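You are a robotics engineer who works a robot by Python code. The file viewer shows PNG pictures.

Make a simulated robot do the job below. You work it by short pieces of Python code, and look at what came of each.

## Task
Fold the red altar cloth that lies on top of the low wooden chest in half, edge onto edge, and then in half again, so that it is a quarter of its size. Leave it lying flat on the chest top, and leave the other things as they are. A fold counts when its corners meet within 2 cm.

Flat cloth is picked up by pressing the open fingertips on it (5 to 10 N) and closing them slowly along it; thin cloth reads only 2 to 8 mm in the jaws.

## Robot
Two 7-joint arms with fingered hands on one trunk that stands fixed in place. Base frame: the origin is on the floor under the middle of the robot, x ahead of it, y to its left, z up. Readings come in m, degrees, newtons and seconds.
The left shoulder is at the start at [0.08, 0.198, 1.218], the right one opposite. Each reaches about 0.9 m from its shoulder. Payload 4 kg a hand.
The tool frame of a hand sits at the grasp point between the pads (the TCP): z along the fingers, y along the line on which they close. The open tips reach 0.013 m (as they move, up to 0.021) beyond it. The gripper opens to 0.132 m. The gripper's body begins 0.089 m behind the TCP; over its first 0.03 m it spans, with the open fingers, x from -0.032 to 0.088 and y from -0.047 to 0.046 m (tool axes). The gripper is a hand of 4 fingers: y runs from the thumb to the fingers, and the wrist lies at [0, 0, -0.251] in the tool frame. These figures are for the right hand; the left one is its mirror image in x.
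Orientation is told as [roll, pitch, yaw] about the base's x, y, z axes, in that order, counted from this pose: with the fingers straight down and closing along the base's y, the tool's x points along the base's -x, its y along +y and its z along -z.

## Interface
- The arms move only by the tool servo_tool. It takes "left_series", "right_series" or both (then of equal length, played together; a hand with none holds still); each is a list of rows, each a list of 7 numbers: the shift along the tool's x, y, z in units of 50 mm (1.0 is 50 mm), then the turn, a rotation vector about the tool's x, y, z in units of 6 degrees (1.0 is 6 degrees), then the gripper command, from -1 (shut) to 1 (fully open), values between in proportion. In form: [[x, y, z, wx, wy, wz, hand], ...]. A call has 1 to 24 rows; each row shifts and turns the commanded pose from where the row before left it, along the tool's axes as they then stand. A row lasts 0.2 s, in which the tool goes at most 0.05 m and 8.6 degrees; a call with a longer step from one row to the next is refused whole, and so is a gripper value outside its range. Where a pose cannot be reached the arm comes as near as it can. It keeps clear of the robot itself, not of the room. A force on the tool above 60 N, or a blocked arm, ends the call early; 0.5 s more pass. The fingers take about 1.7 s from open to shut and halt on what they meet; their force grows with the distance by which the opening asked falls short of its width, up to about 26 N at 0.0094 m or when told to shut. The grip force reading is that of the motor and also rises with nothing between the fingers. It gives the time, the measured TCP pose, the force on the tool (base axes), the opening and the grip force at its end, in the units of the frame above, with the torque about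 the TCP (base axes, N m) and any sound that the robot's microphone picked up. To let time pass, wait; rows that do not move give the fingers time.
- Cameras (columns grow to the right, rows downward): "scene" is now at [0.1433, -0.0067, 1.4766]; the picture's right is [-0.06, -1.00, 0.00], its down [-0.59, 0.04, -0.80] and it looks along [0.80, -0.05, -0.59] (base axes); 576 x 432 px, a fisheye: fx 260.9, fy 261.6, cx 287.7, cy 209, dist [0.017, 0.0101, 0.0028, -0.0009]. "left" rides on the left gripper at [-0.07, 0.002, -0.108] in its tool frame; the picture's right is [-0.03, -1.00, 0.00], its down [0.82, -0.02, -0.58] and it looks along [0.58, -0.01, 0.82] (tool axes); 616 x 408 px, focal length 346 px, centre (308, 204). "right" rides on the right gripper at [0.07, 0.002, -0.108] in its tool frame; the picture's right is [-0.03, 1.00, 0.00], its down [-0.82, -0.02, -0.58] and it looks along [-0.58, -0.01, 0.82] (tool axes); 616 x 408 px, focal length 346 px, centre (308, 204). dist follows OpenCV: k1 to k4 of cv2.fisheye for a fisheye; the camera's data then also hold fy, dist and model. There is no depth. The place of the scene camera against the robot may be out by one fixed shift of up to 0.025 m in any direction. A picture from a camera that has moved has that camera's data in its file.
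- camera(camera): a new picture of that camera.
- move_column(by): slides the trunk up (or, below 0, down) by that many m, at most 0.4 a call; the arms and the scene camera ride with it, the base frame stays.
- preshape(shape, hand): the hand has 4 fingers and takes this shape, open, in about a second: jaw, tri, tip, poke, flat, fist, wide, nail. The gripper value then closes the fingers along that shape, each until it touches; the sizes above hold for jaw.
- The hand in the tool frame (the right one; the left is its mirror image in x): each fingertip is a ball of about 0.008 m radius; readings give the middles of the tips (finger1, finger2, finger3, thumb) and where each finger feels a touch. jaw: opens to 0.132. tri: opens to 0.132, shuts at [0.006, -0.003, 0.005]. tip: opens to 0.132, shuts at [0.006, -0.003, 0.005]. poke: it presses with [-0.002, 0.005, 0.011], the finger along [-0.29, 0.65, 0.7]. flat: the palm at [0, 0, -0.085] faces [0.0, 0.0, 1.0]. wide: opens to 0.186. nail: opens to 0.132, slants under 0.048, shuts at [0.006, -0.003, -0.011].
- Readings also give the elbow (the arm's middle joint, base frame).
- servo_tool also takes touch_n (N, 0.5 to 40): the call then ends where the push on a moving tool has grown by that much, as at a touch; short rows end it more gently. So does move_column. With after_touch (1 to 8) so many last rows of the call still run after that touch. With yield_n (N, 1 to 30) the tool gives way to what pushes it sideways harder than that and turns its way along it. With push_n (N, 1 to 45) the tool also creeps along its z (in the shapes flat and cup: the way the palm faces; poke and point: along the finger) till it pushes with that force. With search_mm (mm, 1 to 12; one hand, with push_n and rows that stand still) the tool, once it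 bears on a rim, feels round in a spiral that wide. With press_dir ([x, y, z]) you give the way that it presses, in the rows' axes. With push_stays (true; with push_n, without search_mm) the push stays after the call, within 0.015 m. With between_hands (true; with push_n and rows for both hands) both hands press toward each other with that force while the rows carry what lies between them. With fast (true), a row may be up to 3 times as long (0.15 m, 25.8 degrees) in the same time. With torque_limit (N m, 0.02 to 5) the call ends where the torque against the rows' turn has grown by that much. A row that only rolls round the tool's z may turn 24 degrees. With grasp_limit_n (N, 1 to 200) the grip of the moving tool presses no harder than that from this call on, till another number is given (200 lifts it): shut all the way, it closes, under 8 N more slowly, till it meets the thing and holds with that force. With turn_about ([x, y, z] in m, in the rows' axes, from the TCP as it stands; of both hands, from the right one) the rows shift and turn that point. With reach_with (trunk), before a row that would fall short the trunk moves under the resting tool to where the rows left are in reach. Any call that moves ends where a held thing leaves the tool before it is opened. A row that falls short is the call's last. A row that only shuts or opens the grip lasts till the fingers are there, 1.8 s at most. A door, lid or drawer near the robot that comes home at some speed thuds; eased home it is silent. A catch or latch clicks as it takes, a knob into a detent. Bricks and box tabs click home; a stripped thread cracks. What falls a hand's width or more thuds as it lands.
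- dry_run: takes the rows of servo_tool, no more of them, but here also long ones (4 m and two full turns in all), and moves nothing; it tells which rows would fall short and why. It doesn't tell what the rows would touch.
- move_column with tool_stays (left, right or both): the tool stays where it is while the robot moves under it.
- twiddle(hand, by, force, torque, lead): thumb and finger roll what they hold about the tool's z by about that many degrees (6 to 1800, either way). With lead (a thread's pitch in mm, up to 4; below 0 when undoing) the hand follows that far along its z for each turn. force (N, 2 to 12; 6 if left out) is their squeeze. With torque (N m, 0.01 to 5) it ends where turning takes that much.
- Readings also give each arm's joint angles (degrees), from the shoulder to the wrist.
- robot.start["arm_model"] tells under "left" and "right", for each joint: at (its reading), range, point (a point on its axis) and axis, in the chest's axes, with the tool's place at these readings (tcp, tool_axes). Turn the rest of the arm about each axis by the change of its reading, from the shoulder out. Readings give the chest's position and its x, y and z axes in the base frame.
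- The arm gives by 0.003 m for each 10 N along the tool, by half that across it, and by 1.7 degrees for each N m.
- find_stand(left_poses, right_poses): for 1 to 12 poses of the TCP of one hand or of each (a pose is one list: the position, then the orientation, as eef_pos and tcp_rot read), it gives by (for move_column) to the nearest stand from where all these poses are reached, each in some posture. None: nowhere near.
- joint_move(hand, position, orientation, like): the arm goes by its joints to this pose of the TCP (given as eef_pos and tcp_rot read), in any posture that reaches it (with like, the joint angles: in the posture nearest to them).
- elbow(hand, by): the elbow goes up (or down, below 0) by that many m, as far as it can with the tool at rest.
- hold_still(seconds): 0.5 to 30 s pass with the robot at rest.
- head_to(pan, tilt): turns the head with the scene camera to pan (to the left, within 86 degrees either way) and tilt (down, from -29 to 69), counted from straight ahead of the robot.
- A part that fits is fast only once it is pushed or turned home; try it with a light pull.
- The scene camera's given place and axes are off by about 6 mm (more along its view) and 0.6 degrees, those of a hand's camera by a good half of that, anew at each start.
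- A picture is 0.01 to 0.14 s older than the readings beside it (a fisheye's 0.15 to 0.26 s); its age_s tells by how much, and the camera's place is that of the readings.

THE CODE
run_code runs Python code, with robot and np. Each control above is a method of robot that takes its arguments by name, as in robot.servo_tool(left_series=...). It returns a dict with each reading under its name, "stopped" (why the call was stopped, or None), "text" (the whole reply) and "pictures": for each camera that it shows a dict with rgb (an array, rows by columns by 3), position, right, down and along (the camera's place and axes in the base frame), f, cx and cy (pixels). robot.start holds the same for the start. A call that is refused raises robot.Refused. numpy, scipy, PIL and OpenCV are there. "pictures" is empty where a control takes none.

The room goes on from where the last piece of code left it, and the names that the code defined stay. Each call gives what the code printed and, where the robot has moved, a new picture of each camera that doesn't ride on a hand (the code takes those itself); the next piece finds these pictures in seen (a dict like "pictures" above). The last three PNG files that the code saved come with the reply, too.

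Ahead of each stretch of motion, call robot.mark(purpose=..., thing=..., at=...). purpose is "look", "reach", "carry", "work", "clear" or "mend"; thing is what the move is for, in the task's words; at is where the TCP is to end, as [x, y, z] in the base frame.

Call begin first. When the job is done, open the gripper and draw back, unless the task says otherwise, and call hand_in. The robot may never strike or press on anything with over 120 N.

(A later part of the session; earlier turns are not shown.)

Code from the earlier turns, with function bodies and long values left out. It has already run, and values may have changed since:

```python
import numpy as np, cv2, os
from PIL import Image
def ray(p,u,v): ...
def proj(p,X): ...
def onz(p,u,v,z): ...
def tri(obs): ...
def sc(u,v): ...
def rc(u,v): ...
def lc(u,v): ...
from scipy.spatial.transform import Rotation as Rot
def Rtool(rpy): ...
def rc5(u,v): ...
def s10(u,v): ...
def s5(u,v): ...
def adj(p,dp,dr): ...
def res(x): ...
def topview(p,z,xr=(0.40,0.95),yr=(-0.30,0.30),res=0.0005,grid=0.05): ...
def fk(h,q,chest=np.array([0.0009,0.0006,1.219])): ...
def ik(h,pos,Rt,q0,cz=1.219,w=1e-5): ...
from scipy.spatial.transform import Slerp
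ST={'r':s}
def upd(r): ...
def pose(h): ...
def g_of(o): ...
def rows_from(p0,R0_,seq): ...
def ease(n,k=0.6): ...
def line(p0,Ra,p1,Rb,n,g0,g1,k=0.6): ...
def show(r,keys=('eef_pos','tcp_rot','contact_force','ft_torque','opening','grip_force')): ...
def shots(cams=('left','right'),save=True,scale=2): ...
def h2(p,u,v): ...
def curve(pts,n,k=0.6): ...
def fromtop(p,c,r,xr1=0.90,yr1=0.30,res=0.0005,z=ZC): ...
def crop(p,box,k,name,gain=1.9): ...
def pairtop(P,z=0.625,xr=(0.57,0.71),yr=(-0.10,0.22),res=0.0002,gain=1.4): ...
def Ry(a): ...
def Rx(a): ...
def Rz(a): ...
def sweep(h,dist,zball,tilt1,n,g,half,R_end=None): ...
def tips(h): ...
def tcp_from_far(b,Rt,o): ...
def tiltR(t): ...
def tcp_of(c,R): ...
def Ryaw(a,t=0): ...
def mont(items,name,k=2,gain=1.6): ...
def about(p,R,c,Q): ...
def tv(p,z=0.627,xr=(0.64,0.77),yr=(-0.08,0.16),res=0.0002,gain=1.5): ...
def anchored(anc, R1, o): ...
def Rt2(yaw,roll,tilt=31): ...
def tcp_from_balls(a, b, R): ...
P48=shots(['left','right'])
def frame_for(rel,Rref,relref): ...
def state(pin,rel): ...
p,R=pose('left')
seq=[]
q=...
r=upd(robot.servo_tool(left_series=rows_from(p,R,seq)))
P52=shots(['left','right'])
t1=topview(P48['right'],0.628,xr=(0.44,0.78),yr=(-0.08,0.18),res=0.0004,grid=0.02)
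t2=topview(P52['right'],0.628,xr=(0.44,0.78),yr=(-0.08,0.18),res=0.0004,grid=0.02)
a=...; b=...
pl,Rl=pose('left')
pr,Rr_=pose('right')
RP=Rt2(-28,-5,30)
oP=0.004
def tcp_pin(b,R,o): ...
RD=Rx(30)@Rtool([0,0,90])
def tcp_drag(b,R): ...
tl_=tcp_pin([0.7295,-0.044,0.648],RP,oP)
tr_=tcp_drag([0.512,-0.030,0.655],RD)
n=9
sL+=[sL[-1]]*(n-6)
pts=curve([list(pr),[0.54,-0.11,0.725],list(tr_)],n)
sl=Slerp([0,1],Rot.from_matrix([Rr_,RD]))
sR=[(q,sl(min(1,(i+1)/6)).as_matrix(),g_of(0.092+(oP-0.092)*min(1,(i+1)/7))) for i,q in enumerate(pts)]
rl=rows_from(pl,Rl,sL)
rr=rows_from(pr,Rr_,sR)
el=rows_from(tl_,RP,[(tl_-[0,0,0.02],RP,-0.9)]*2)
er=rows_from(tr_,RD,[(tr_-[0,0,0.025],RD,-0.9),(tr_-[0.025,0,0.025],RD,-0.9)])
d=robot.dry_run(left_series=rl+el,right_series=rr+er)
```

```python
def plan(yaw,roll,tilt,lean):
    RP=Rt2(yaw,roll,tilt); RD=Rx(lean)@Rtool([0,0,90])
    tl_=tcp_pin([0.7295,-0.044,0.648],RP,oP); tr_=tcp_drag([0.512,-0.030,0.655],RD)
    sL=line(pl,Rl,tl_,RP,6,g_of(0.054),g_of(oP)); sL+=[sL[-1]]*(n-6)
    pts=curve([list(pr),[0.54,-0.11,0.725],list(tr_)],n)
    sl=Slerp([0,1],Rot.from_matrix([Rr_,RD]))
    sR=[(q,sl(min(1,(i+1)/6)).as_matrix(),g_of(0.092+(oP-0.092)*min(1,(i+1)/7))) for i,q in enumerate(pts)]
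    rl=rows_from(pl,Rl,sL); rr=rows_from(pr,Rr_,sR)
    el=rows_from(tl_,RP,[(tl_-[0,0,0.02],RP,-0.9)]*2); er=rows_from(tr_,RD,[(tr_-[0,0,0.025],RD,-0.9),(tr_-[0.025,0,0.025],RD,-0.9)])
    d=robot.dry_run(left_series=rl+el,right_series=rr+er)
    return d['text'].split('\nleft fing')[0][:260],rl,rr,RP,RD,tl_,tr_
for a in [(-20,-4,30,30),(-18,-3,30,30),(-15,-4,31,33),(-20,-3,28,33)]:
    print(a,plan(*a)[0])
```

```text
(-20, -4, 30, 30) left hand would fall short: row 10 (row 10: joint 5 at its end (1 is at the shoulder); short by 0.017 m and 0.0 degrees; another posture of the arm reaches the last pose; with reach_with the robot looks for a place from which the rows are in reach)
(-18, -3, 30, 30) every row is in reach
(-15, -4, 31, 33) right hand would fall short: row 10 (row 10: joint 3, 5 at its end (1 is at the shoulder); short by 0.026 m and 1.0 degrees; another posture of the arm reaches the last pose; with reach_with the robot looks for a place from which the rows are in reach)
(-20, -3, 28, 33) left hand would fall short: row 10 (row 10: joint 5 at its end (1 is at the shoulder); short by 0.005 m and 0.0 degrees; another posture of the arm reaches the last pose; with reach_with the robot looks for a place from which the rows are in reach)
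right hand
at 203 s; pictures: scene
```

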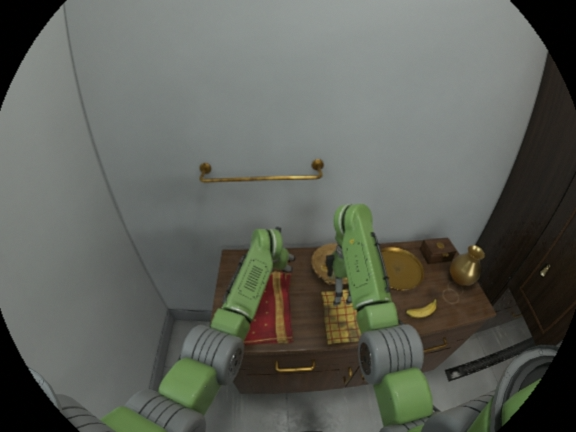

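```python
for a in [(-15,-3,30,30),(-15,-3,30,26),(-12,-3,30,26),(-15,-3,30,22),(-10,-4,30,24),(-15,-3,28,18)]:
    print(a,plan(*a)[0])
print(ST['r']['left_joint angles'],ST['r']['right_joint angles'])
for h in ['left','right']: print([j['range'] for j in robot.start['arm_model'][h]['joints']] if 'joints' in robot.start['arm_model'][h] else robot.start['arm_model'][h])
```

```text
(-15, -3, 30, 30) every row is in reach
(-15, -3, 30, 26) every row is in reach
(-12, -3, 30, 26) every row is in reach
(-15, -3, 30, 22) every row is in reach
(-10, -4, 30, 24) every row is in reach
(-15, -3, 28, 18) every row is in reach
[-18.7, 26.2, 34.0, 37.4, 153.9, 78.4, -109.7] [-1.5, 6.7, 70.6, 30.2, 128.2, 137.0, -50.3]
{'at': [-3.46, -28.61, 67.02, 77.0, 113.96, 154.94, -152.58], 'range': [[-107.0, 107.0], [-66.0, 124.0], [-26.0, 95.0], [2.0, 147.0], [-164.0, 164.0], [-164.0, 164.0], [-172.0, 172.0]], 'point': [[0.0787, 0.1974, 0.1003], [0.0788, 0.1974, 0.0002], [-0.0013, 0.2023, -0.1473], [0.1311, 0.1943, -0.2564], [0.2346, 0.1881, -0.2469], [0.4215, 0.1767, -0.1577], [0.4216, 0.1768, -0.2277]], 'axis': [[-0.001, -0.0001, 1.0], [-0.0603, -0.9982, -0.0001], [-0.0603, -0.9982, -0.0001], [-0.0603, -0.9982, -0.0001], [-0.9011, 0.0545, -0.4301], [-0.7692, 0.3987, 0.4993], [-0.0012, -0.0001, 1.0]], 'slides': [False, False, False, False, False, False, False], 'tcp': [0.4218, 0.1768, -0.409], 'tool_axes': [[-1.0, 0.0, -0.0012], [0.0, 1.0, 0.0001], [0.0012, 0.0001, -1.0]]}
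{'at': [-28.72, -59.06, 90.69, 86.44, 105.85, 163.86, 44.57], 'range': [[-107.0, 107.0], [-66.0, 124.0], [-26.0, 95.0], [2.0, 147.0], [-164.0, 164.0], [-164.0, 164.0], [-172.0, 172.0]], 'point': [[0.0787, -0.1976, 0.1003], [0.0788, -0.1976, 0.0002], [-0.0475, -0.2668, -0.0863], [0.0568, -0.2098, -0.2103], [0.1472, -0.1602, -0.196], [0.3077, -0.0723, -0.0982], [0.3077, -0.0722, -0.1682]], 'axis': [[0.001, 0.0001, -1.0], [0.4805, -0.877, 0.0004], [0.4805, -0.877, 0.0004], [0.4805, -0.877, 0.0004], [0.7733, 0.424, 0.4714], [0.6177, 0.6079, -0.4989], [0.0013, 0.0007, -1.0]], 'slides': [False, False, False, False, False, False, False], 'tcp': [0.308, -0.0721, -0.3496], 'tool_axes': [[-1.0, 0.0003, -0.0013], [0.0003, 1.0, 0.0007], [0.0013, 0.0007, -1.0]]}
at 203 s; pictures: scene
```

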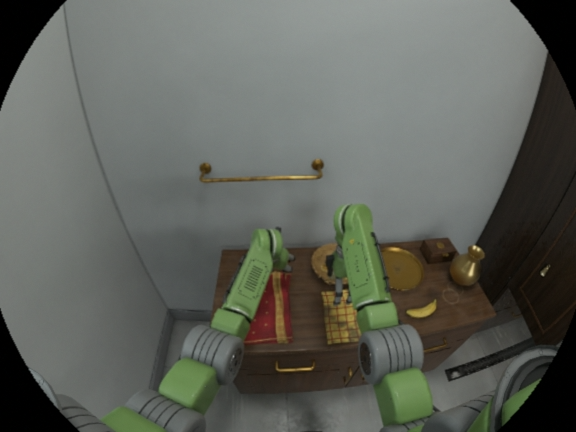

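```python
txt,rl,rr,RP,RD,tl_,tr_=plan(-13,-3,30,25); print(txt)
assert txt.startswith('every row')
robot.mark(purpose='mend',thing='red altar cloth',at=[float(v) for v in tr_-[0,0,0.024]])
r=upd(robot.servo_tool(left_series=rl,right_series=rr)); show(r); print(tips('left'),tips('right'))
P53=shots(['left','right'])
a=tv(P53['left'],z=0.624,xr=(0.67,0.78),yr=(-0.09,0.10),res=0.0002); b=tv(P53['right'],z=0.624,xr=(0.44,0.57),yr=(-0.09,0.10),res=0.0002)
Image.fromarray(np.vstack([a,b])).save('b.png')
```

```text
every row is in reach
t 205.8 stopped None chest [0.0031, -0.0003, 1.1095]
left eef_pos=[0.7398, -0.0553, 0.6627] tcp_rot=[-3.5, -30.0, -11.1] contact_force=[-0.5, -0.1, -1.4] ft_torque=[0.01, -0.02, 0.02] opening=0.0048 grip_force=0.1
right eef_pos=[0.5119, -0.0168, 0.668] tcp_rot=[-0.2, -25.1, 90.5] contact_force=[0.4, 0.9, 0.2] ft_torque=[0.02, 0.02, 0.01] opening=0.006 grip_force=0.0
[[ 0.7603 -0.0506  0.6666]
 [ 0.7294 -0.0439  0.6491]
 [ 0.7246 -0.063   0.65  ]
 [ 0.7551 -0.0679  0.6688]] [[ 0.5061 -0.0319  0.6566]
 [ 0.5034  0.0006  0.6735]
 [ 0.5186  0.0013  0.6723]
 [ 0.5201 -0.0314  0.6565]]
at 206 s; pictures: scene, left.png, right.png, b.png
```

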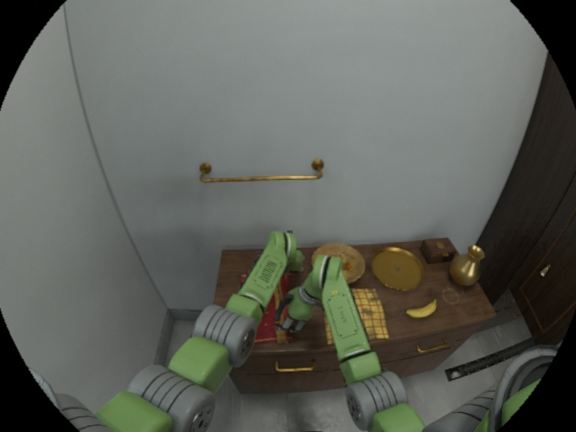

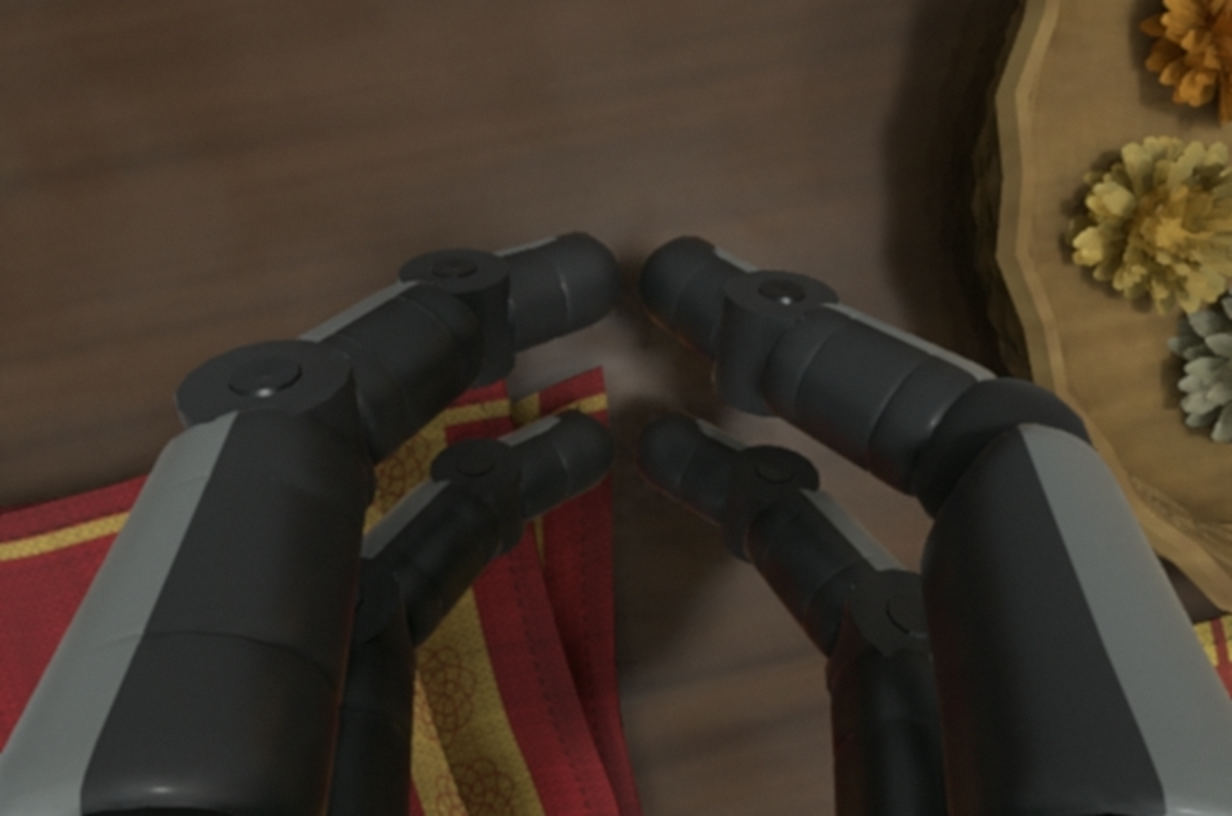

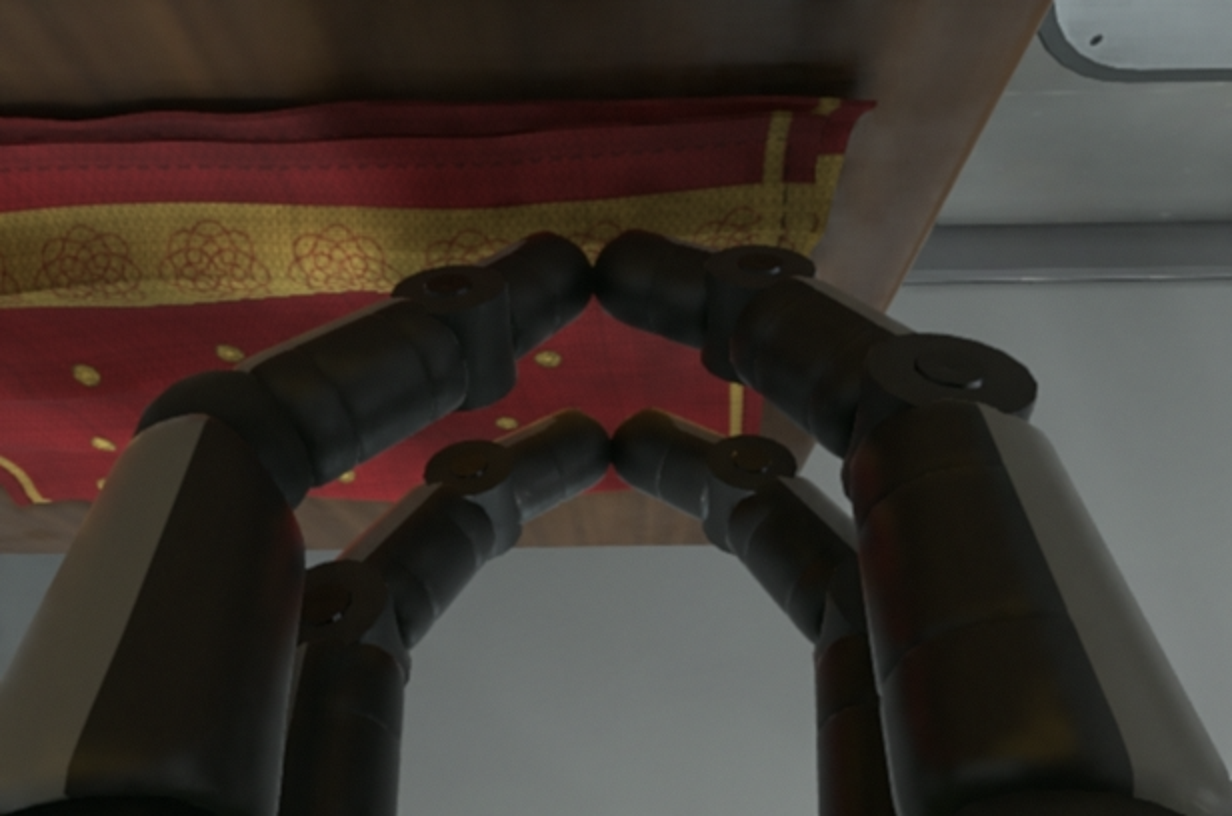

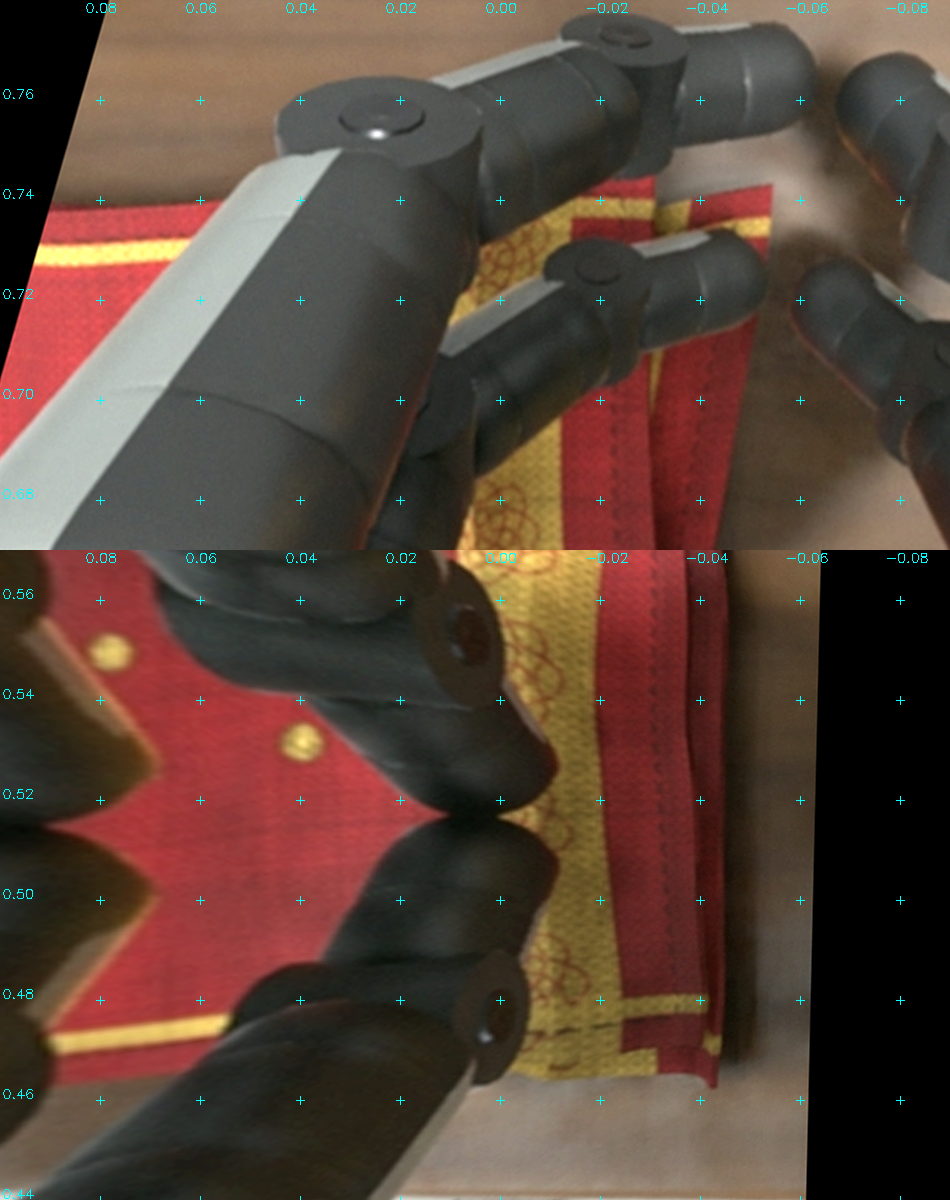

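```python
pl,Rl=pose('left'); pr,Rr_=pose('right')
gP=g_of(oP)
rl=rows_from(pl,Rl,line(pl,Rl,pl+np.array([0,0,-0.017]),Rl,4,gP,gP))
rr=rows_from(pr,Rr_,line(pr,Rr_,pr+np.array([0,0.005,-0.021]),Rr_,4,gP,gP))
r=upd(robot.servo_tool(left_series=rl,right_series=rr))
pdl=[float(v) for v in pose('left')[1].T@np.array([0,0,-1.])]; pdr=[float(v) for v in pose('right')[1].T@np.array([0,0,-1.])]
r=upd(robot.servo_tool(left_series=[[0,0,0,0,0,0,gP]]*5,push_n=8,press_dir=pdl,push_stays=True)); show(r)
r=upd(robot.servo_tool(right_series=[[0,0,0,0,0,0,gP]]*5,push_n=3.5,press_dir=pdr)); show(r)
print(tips('left'),tips('right'),r['left_touch'] if 'left_touch' in r else None,r.get('right_touch'))
P54=shots(['left','right'])
def both(P,name='b.png'):
    a=tv(P['left'],z=0.624,xr=(0.67,0.78),yr=(-0.09,0.10),res=0.0002); b=tv(P['right'],z=0.624,xr=(0.44,0.57),yr=(-0.09,0.10),res=0.0002)
    Image.fromarray(np.vstack([a,b])).save(name)
both(P54)
```

```text
t 208.9 stopped None chest [0.0015, -0.0, 1.1072]
left eef_pos=[0.7406, -0.0545, 0.6434] tcp_rot=[-3.5, -30.2, -11.1] contact_force=[-1.8, 1.9, 10.3] ft_torque=[0.1, 0.14, 0.0] opening=0.0036 grip_force=0.0
right eef_pos=[0.5106, -0.0115, 0.6452] tcp_rot=[-0.4, -25.1, 90.5] contact_force=[0.2, -0.6, 0.0] ft_torque=[0.01, 0.0, 0.02] opening=0.0041 grip_force=0.1
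t 209.5 stopped None chest [0.0018, -0.0, 1.1072]
left eef_pos=[0.7406, -0.0545, 0.6435] tcp_rot=[-3.5, -30.1, -11.2] contact_force=[-1.8, 2.4, 8.0] ft_torque=[0.12, 0.12, -0.01] opening=0.0032 grip_force=0.1
right eef_pos=[0.5108, -0.0115, 0.6452] tcp_rot=[-0.4, -25.1, 90.5] contact_force=[0.5, 0.4, -0.1] ft_torque=[-0.04, 0.0, -0.03] opening=0.0041 grip_force=0.2
[[ 0.7611 -0.0499  0.6474]
 [ 0.7297 -0.0424  0.6292]
 [ 0.7254 -0.0622  0.6308]
 [ 0.756  -0.0688  0.6484]] [[ 0.5012 -0.0264  0.6329]
 [ 0.5004  0.0067  0.6484]
 [ 0.5203  0.0066  0.6481]
 [ 0.5208 -0.0253  0.6331]] [None, [0.0228, 0.0073, 0.0137], None, None] None
at 210 s; pictures: scene, left.png, right.png, b.png
```

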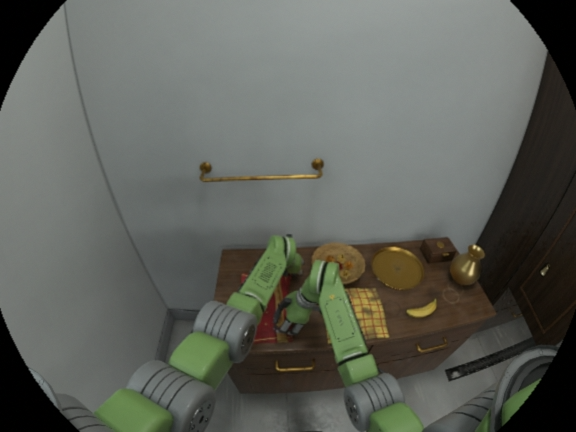

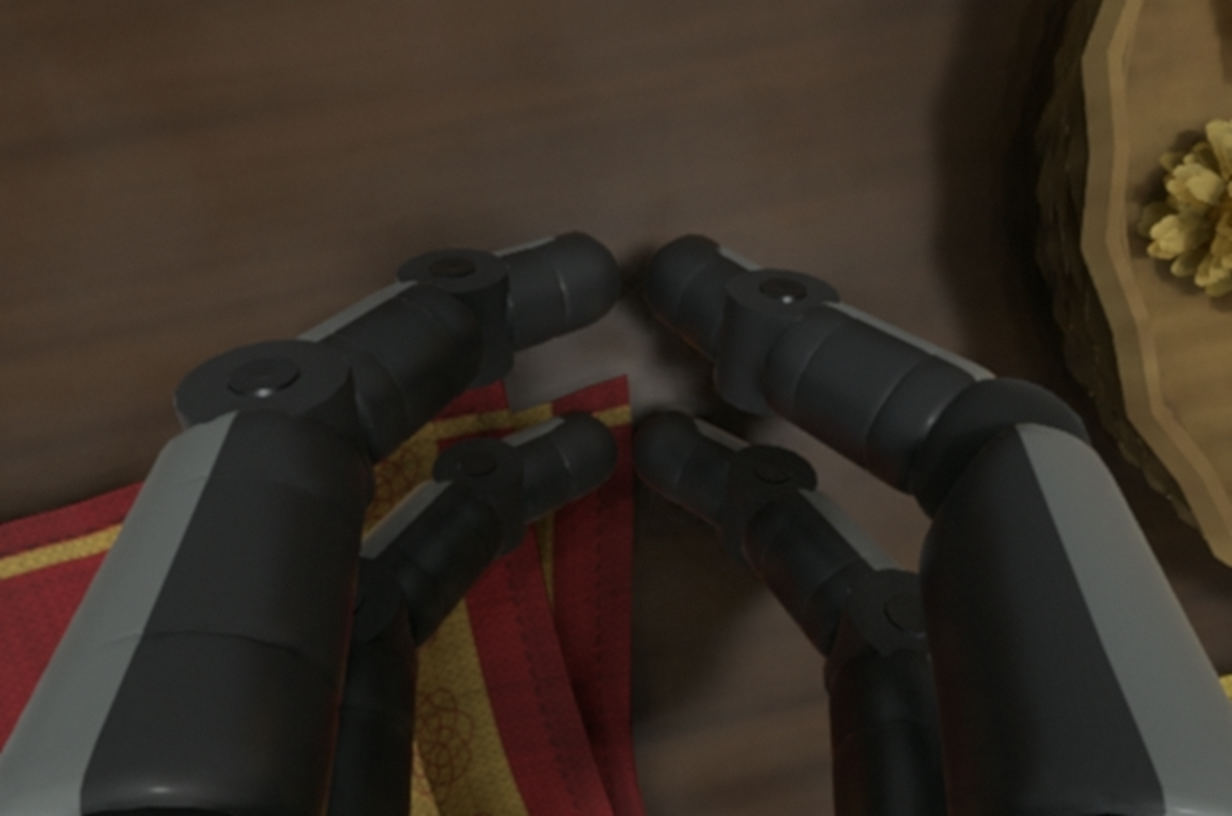

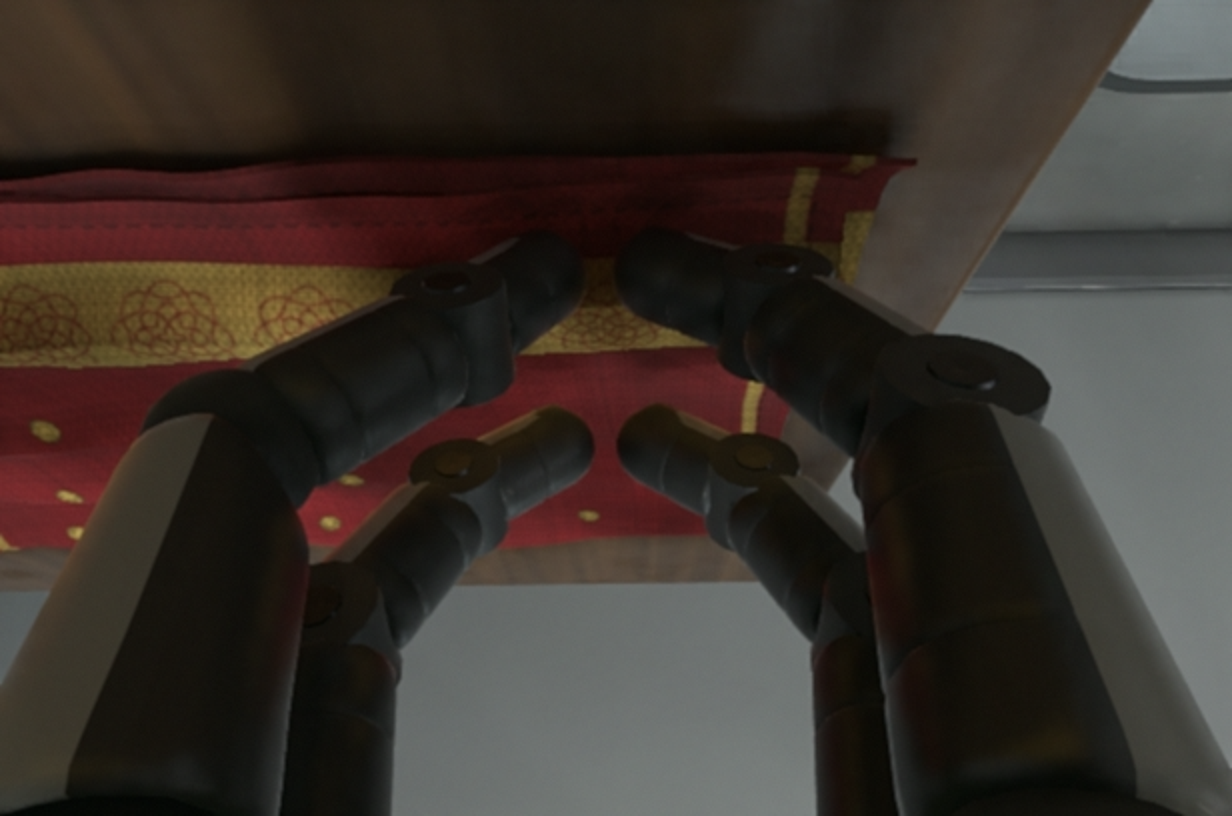

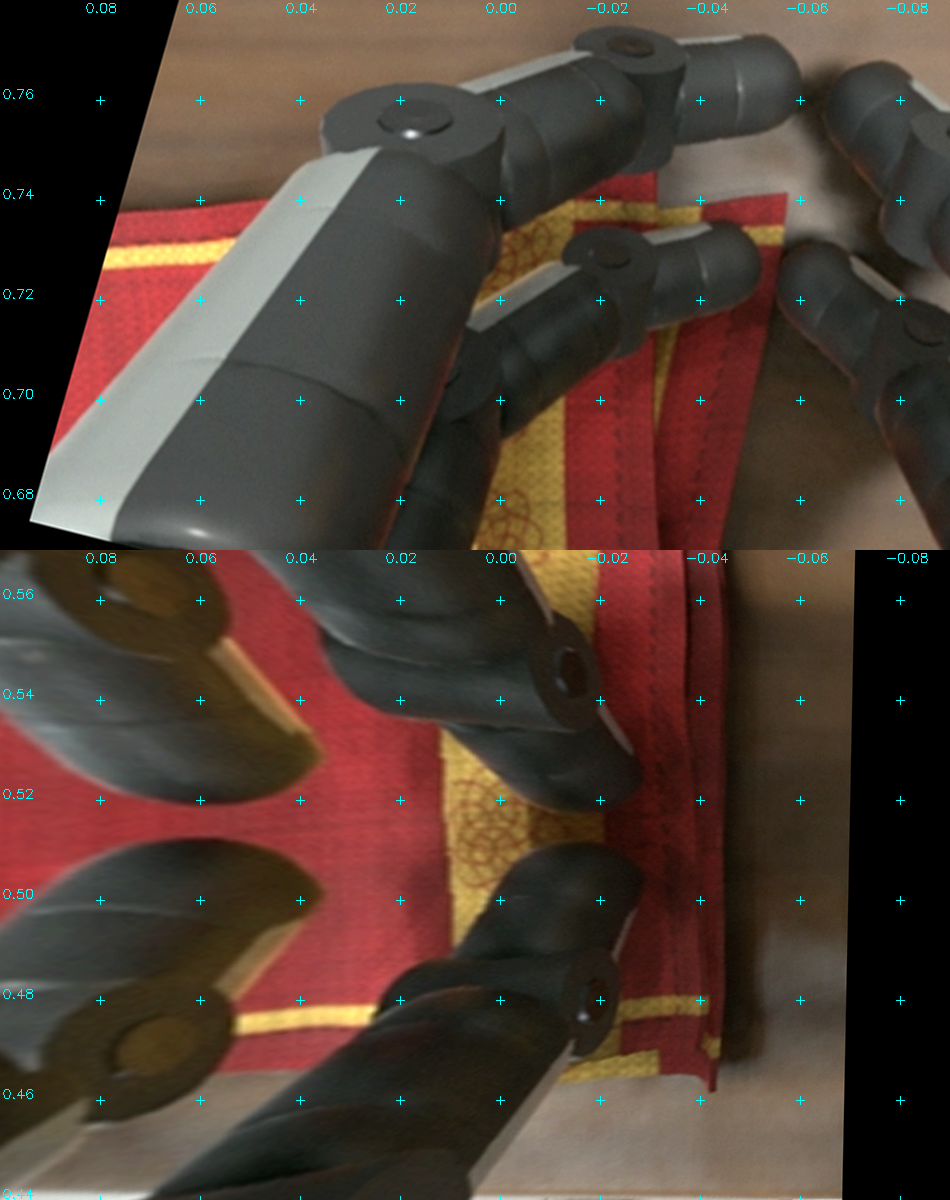

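```python
pr,Rr_=pose('right')
c=(tips('right')[0]+tips('right')[3])/2
seq=[(pr+np.array([0,0,-0.002]),Rr_,gP),(pr+np.array([0,0,-0.003]),Rr_,gP)]
for t in ease(6,0.4):
    q,R1=about(pr,Rr_,c,Rz(-3*t)); seq.append((q+np.array([-0.016*t,0.0005*t,-0.003]),R1,gP))
seq+=[seq[-1]]*2
robot.mark(purpose='mend',thing='red altar cloth',at=[float(v) for v in seq[-1][0]])
r=upd(robot.servo_tool(right_series=rows_from(pr,Rr_,seq))); show(r)
print(tips('left'),tips('right'),r.get('left_mean force'),r.get('right_mean force'))
P55=shots(['left','right']); both(P55)
```

```text
t 212.4 stopped None chest [0.0013, 0.0001, 1.1041]
left eef_pos=[0.7391, -0.054, 0.6445] tcp_rot=[-3.5, -30.1, -11.2] contact_force=[-2.8, 0.4, 7.8] ft_torque=[0.08, 0.17, 0.0] opening=0.0031 grip_force=0.1
right eef_pos=[0.4957, -0.0086, 0.6429] tcp_rot=[-0.5, -25.1, 87.8] contact_force=[0.5, -0.1, 0.1] ft_torque=[0.0, -0.01, 0.01] opening=0.0041 grip_force=0.1
[[ 0.7596 -0.0494  0.6484]
 [ 0.7286 -0.0419  0.6308]
 [ 0.7245 -0.0606  0.6318]
 [ 0.7545 -0.0683  0.6494]] [[ 0.4854 -0.023   0.6306]
 [ 0.4862  0.0101  0.6461]
 [ 0.506   0.009   0.6458]
 [ 0.505  -0.0229  0.6309]] [-1.73, 0.57, 8.31] [0.07, 0.24, -0.08]
at 212 s; pictures: scene, left.png, right.png, b.png
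```

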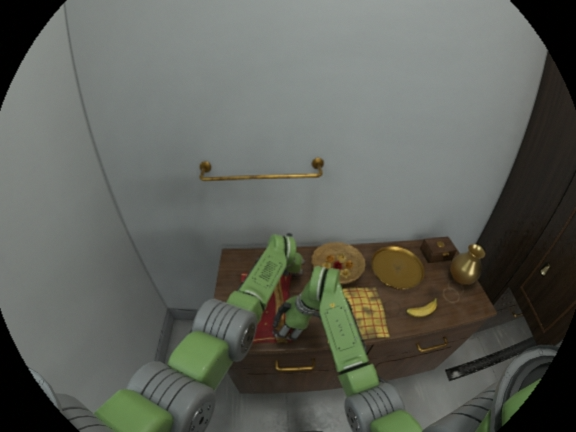

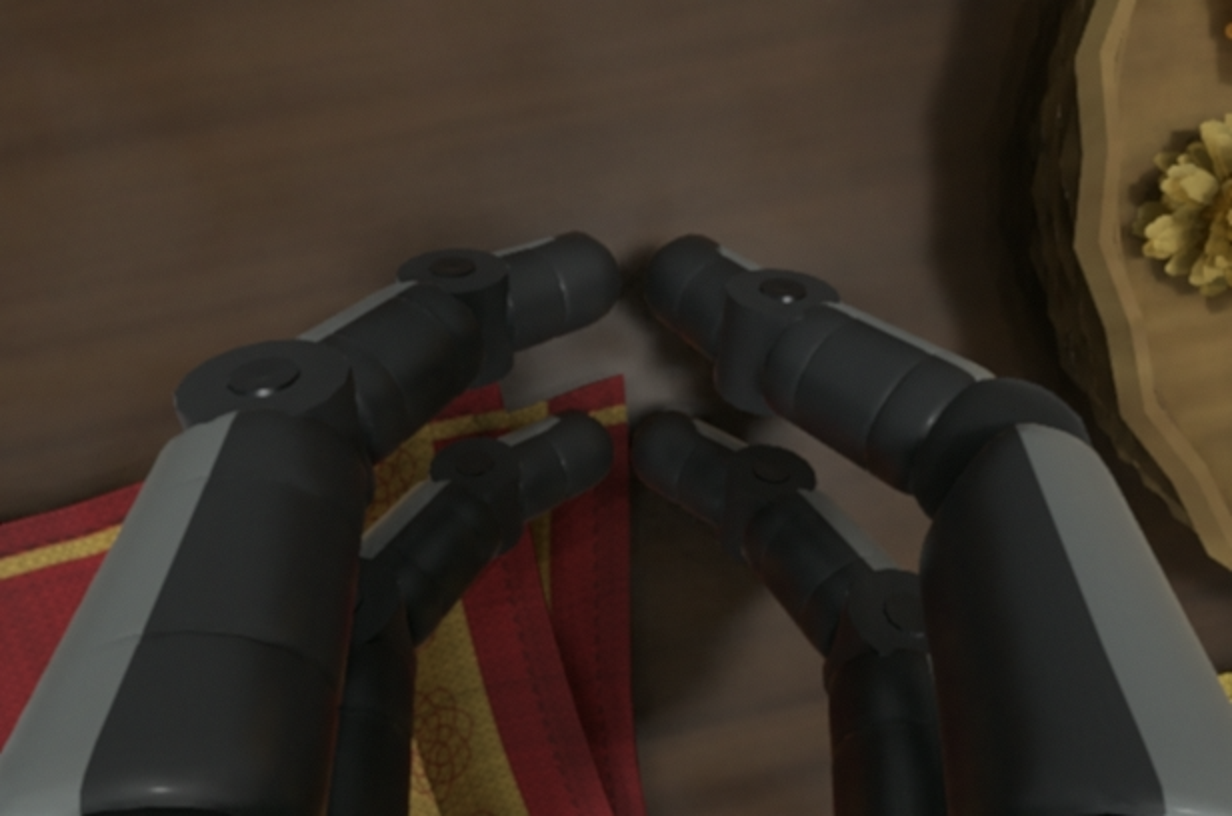

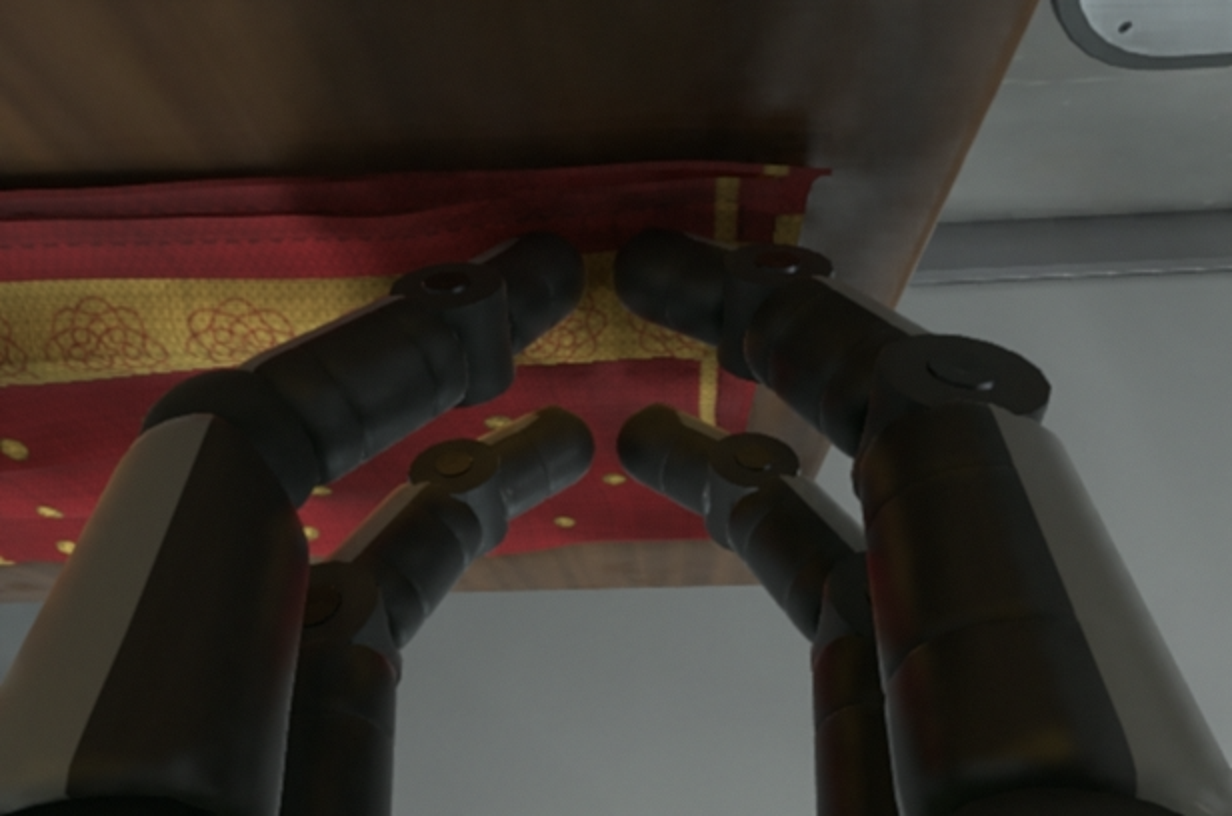

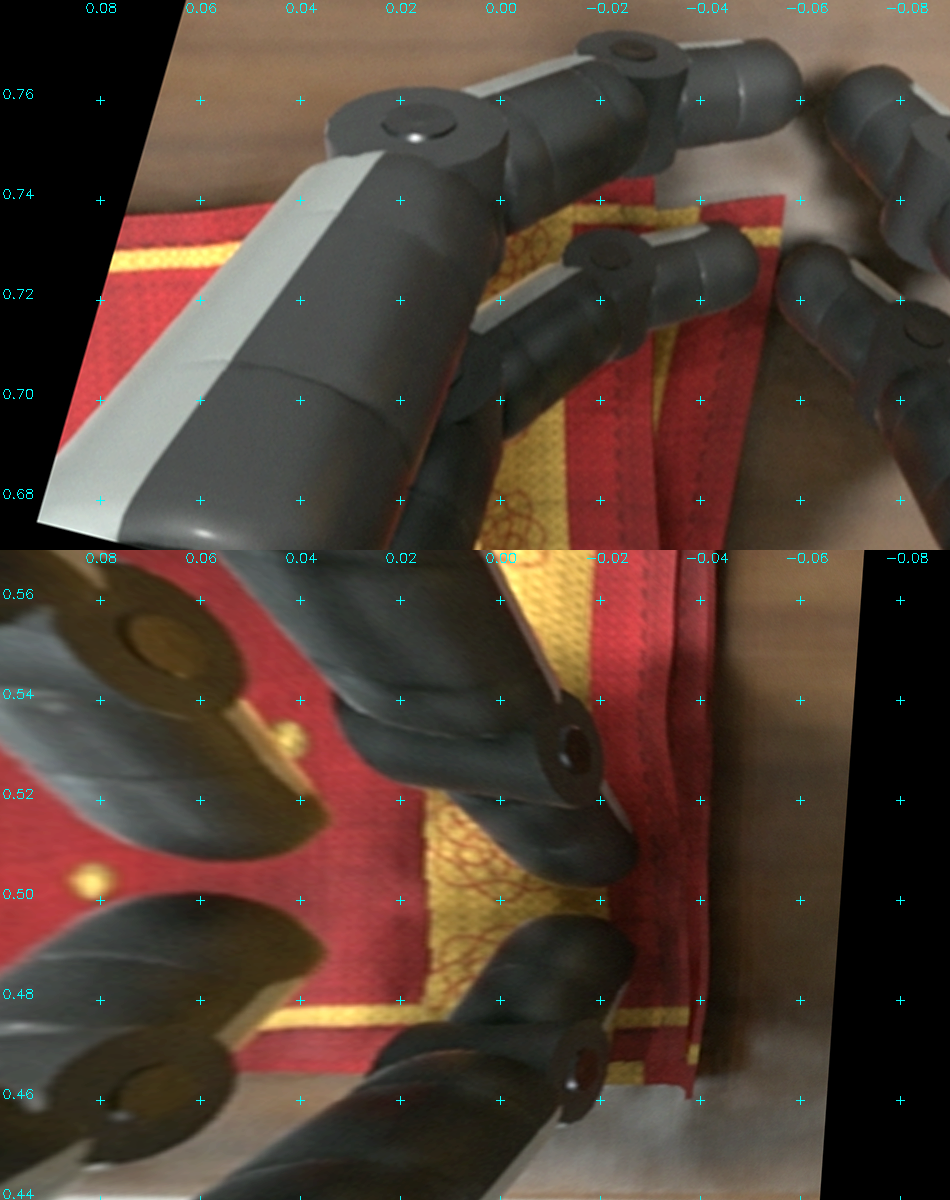

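```python
P=shots(('left','right','scene'),save=False); P56=P
both(P)
Image.fromarray(np.vstack([P['left']['rgb'],P['right']['rgb']])).resize((1232,1632),Image.BICUBIC).point(lambda v:min(255,int(v*1.4))).save('lr.png')
crop(P['scene'],(150,130,400,330),5,'s.png',gain=1.3)
print(tips('left').round(4)); print(tips('right').round(4))
```

```text
[[ 0.7596 -0.0494  0.6484]
 [ 0.7286 -0.0419  0.6308]
 [ 0.7245 -0.0606  0.6318]
 [ 0.7545 -0.0683  0.6494]]
[[ 0.4854 -0.023   0.6306]
 [ 0.4862  0.0101  0.6461]
 [ 0.506   0.009   0.6458]
 [ 0.505  -0.0229  0.6309]]
at 212 s; pictures: b.png, lr.png, s.png
```

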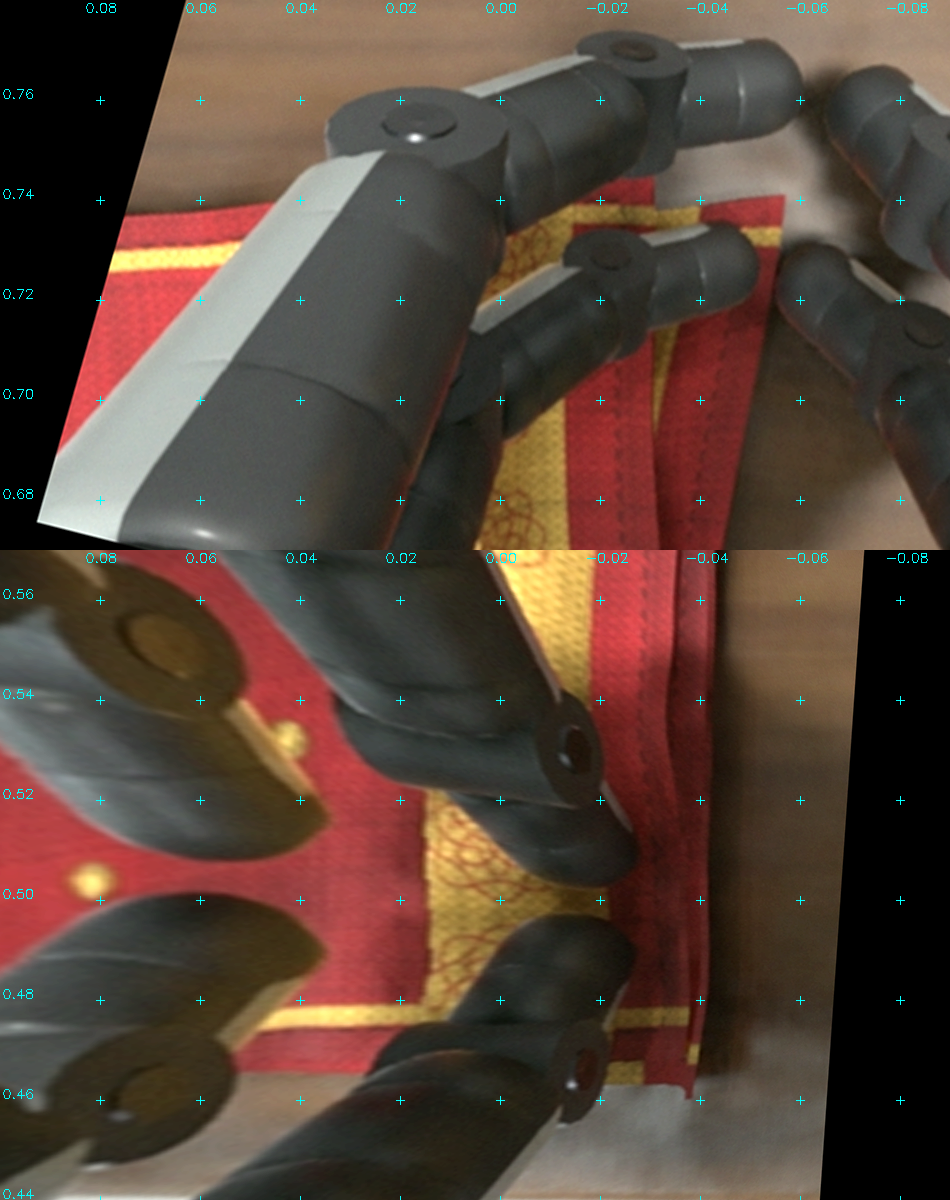

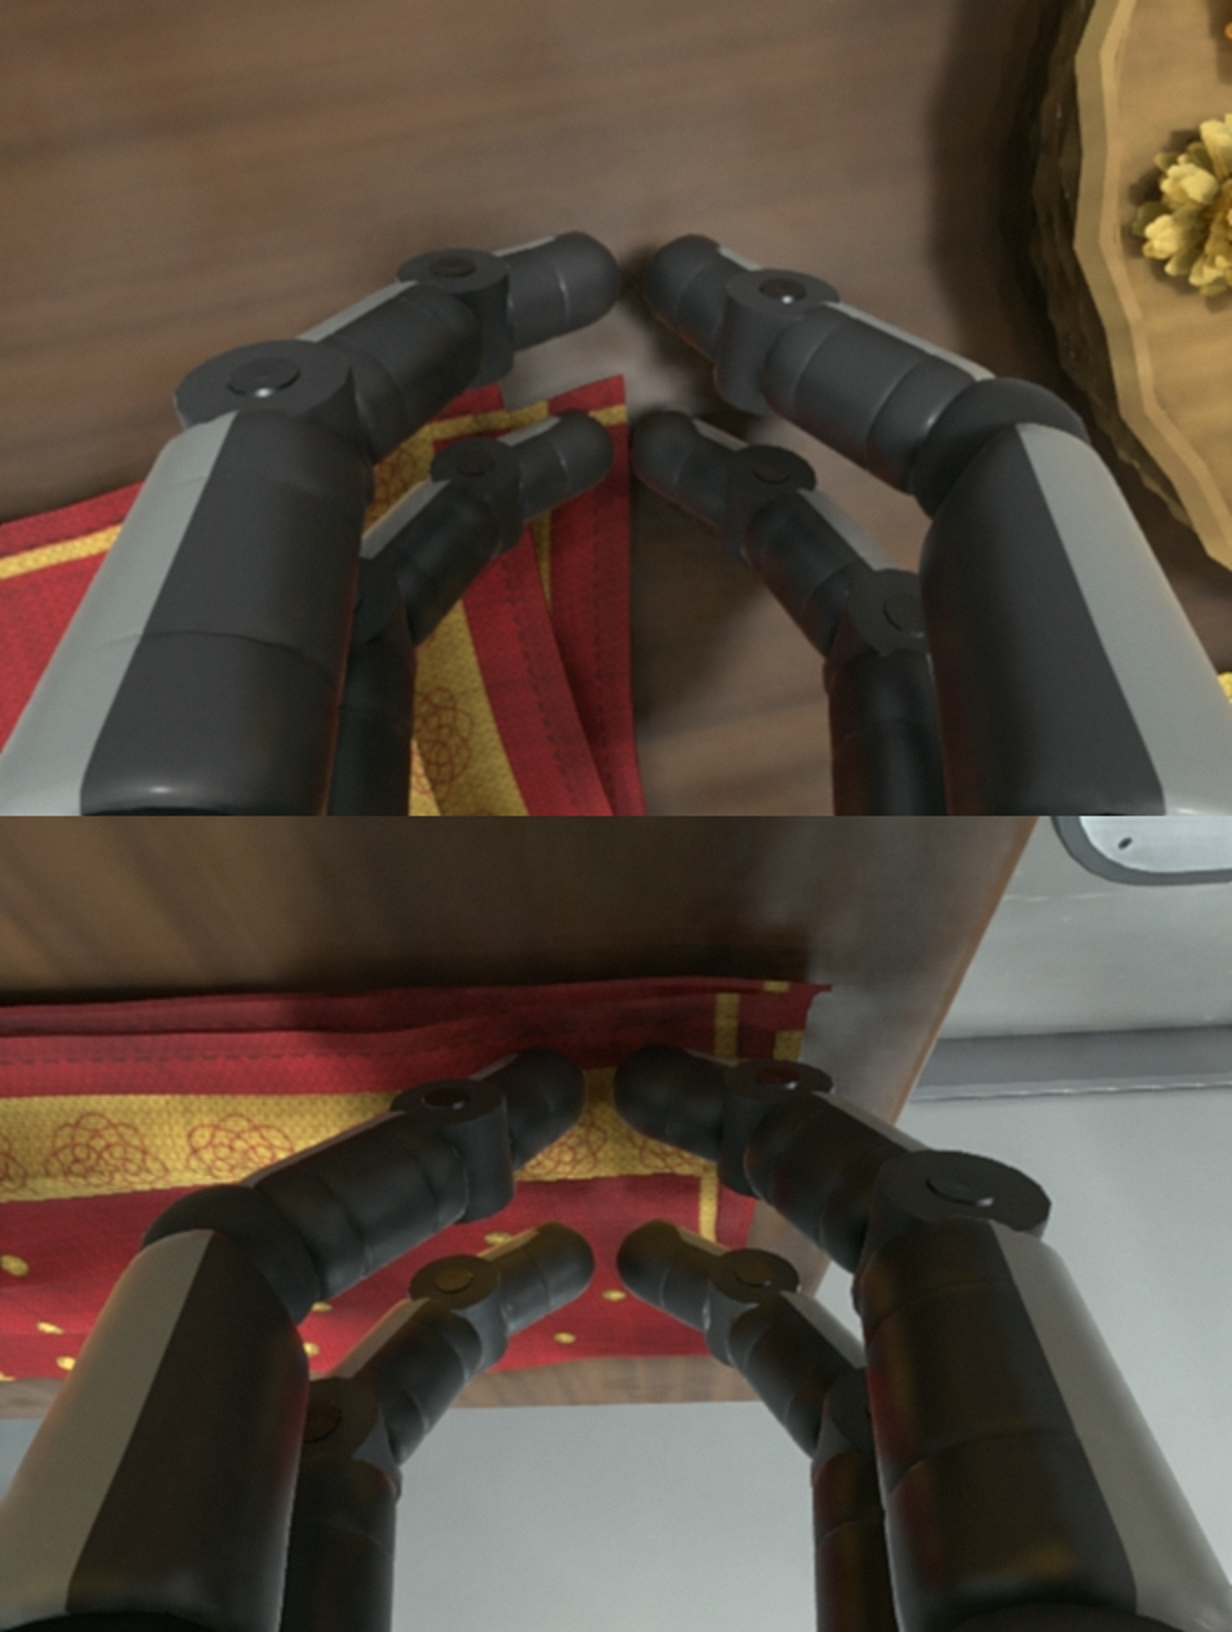

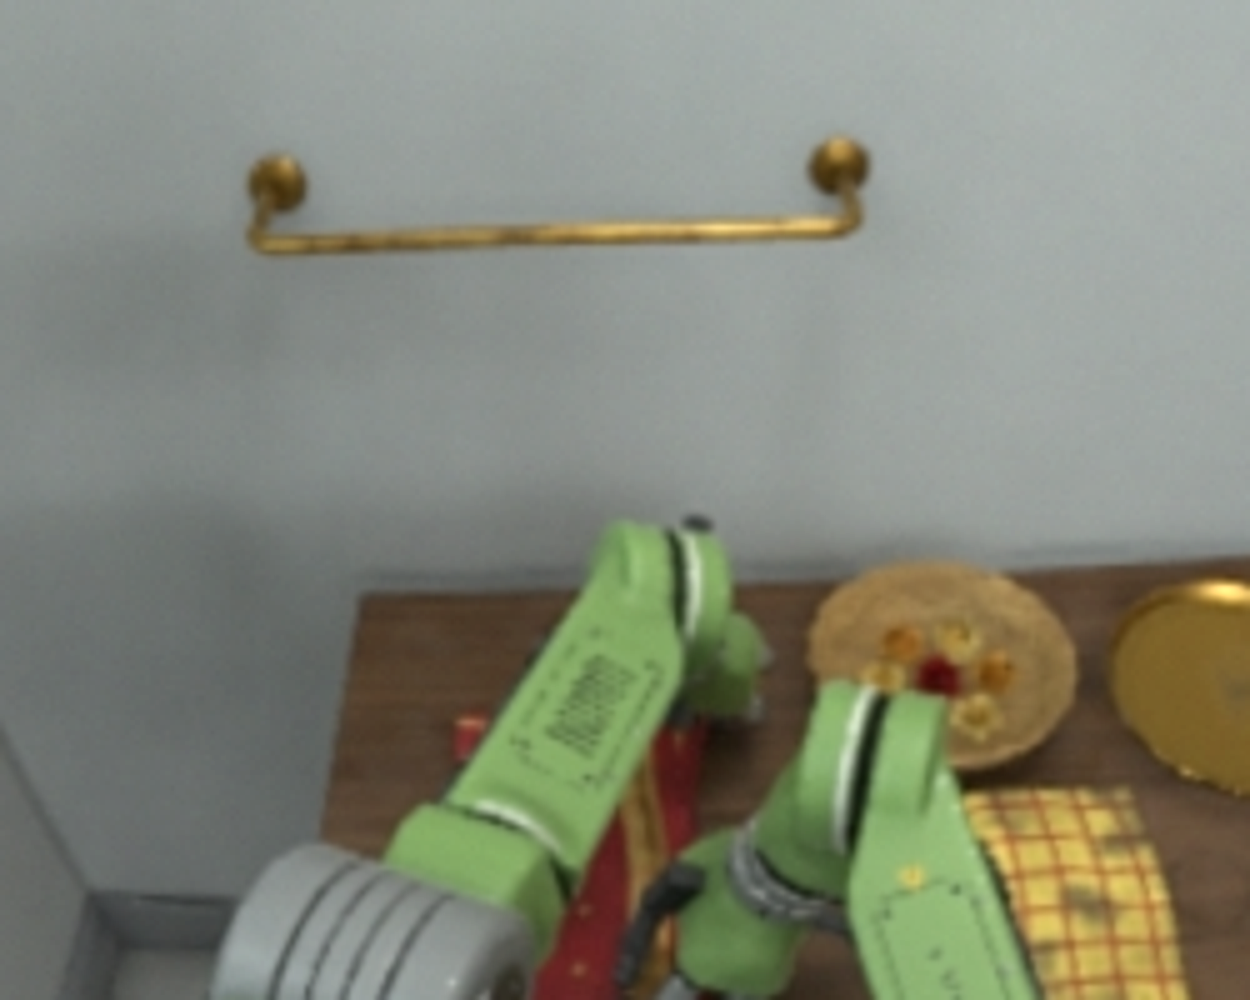

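```python
p,R=pose('right')
robot.mark(purpose='mend',thing='red altar cloth',at=[0.481,-0.009,0.640])
seq=line(p,R,p+np.array([0,0,-0.0022]),R,2,gP,gP); seq+= [seq[-1]]*2
r=upd(robot.servo_tool(right_series=rows_from(p,R,seq))); show(r); print(r.get('right_mean force'),r.get('right_touch'),r.get('left_still pressing with'))
print(tips('right').round(4))
```

```text
t 213.3 stopped None chest [0.001, 0.0002, 1.1041]
left eef_pos=[0.739, -0.0541, 0.6447] tcp_rot=[-3.5, -30.1, -11.2] contact_force=[-2.8, 0.3, 7.9] ft_torque=[0.11, 0.16, 0.03] opening=0.0031 grip_force=0.0
right eef_pos=[0.4969, -0.0097, 0.6427] tcp_rot=[-0.3, -25.2, 87.6] contact_force=[-1.2, 1.4, 2.7] ft_torque=[-0.02, 0.0, 0.02] opening=0.0041 grip_force=0.1
[-0.35, 0.59, 2.26] None 8
[[ 0.4865 -0.024   0.6304]
 [ 0.4874  0.009   0.6459]
 [ 0.5073  0.0079  0.6456]
 [ 0.5061 -0.024   0.6306]]
at 213 s; pictures: scene
```

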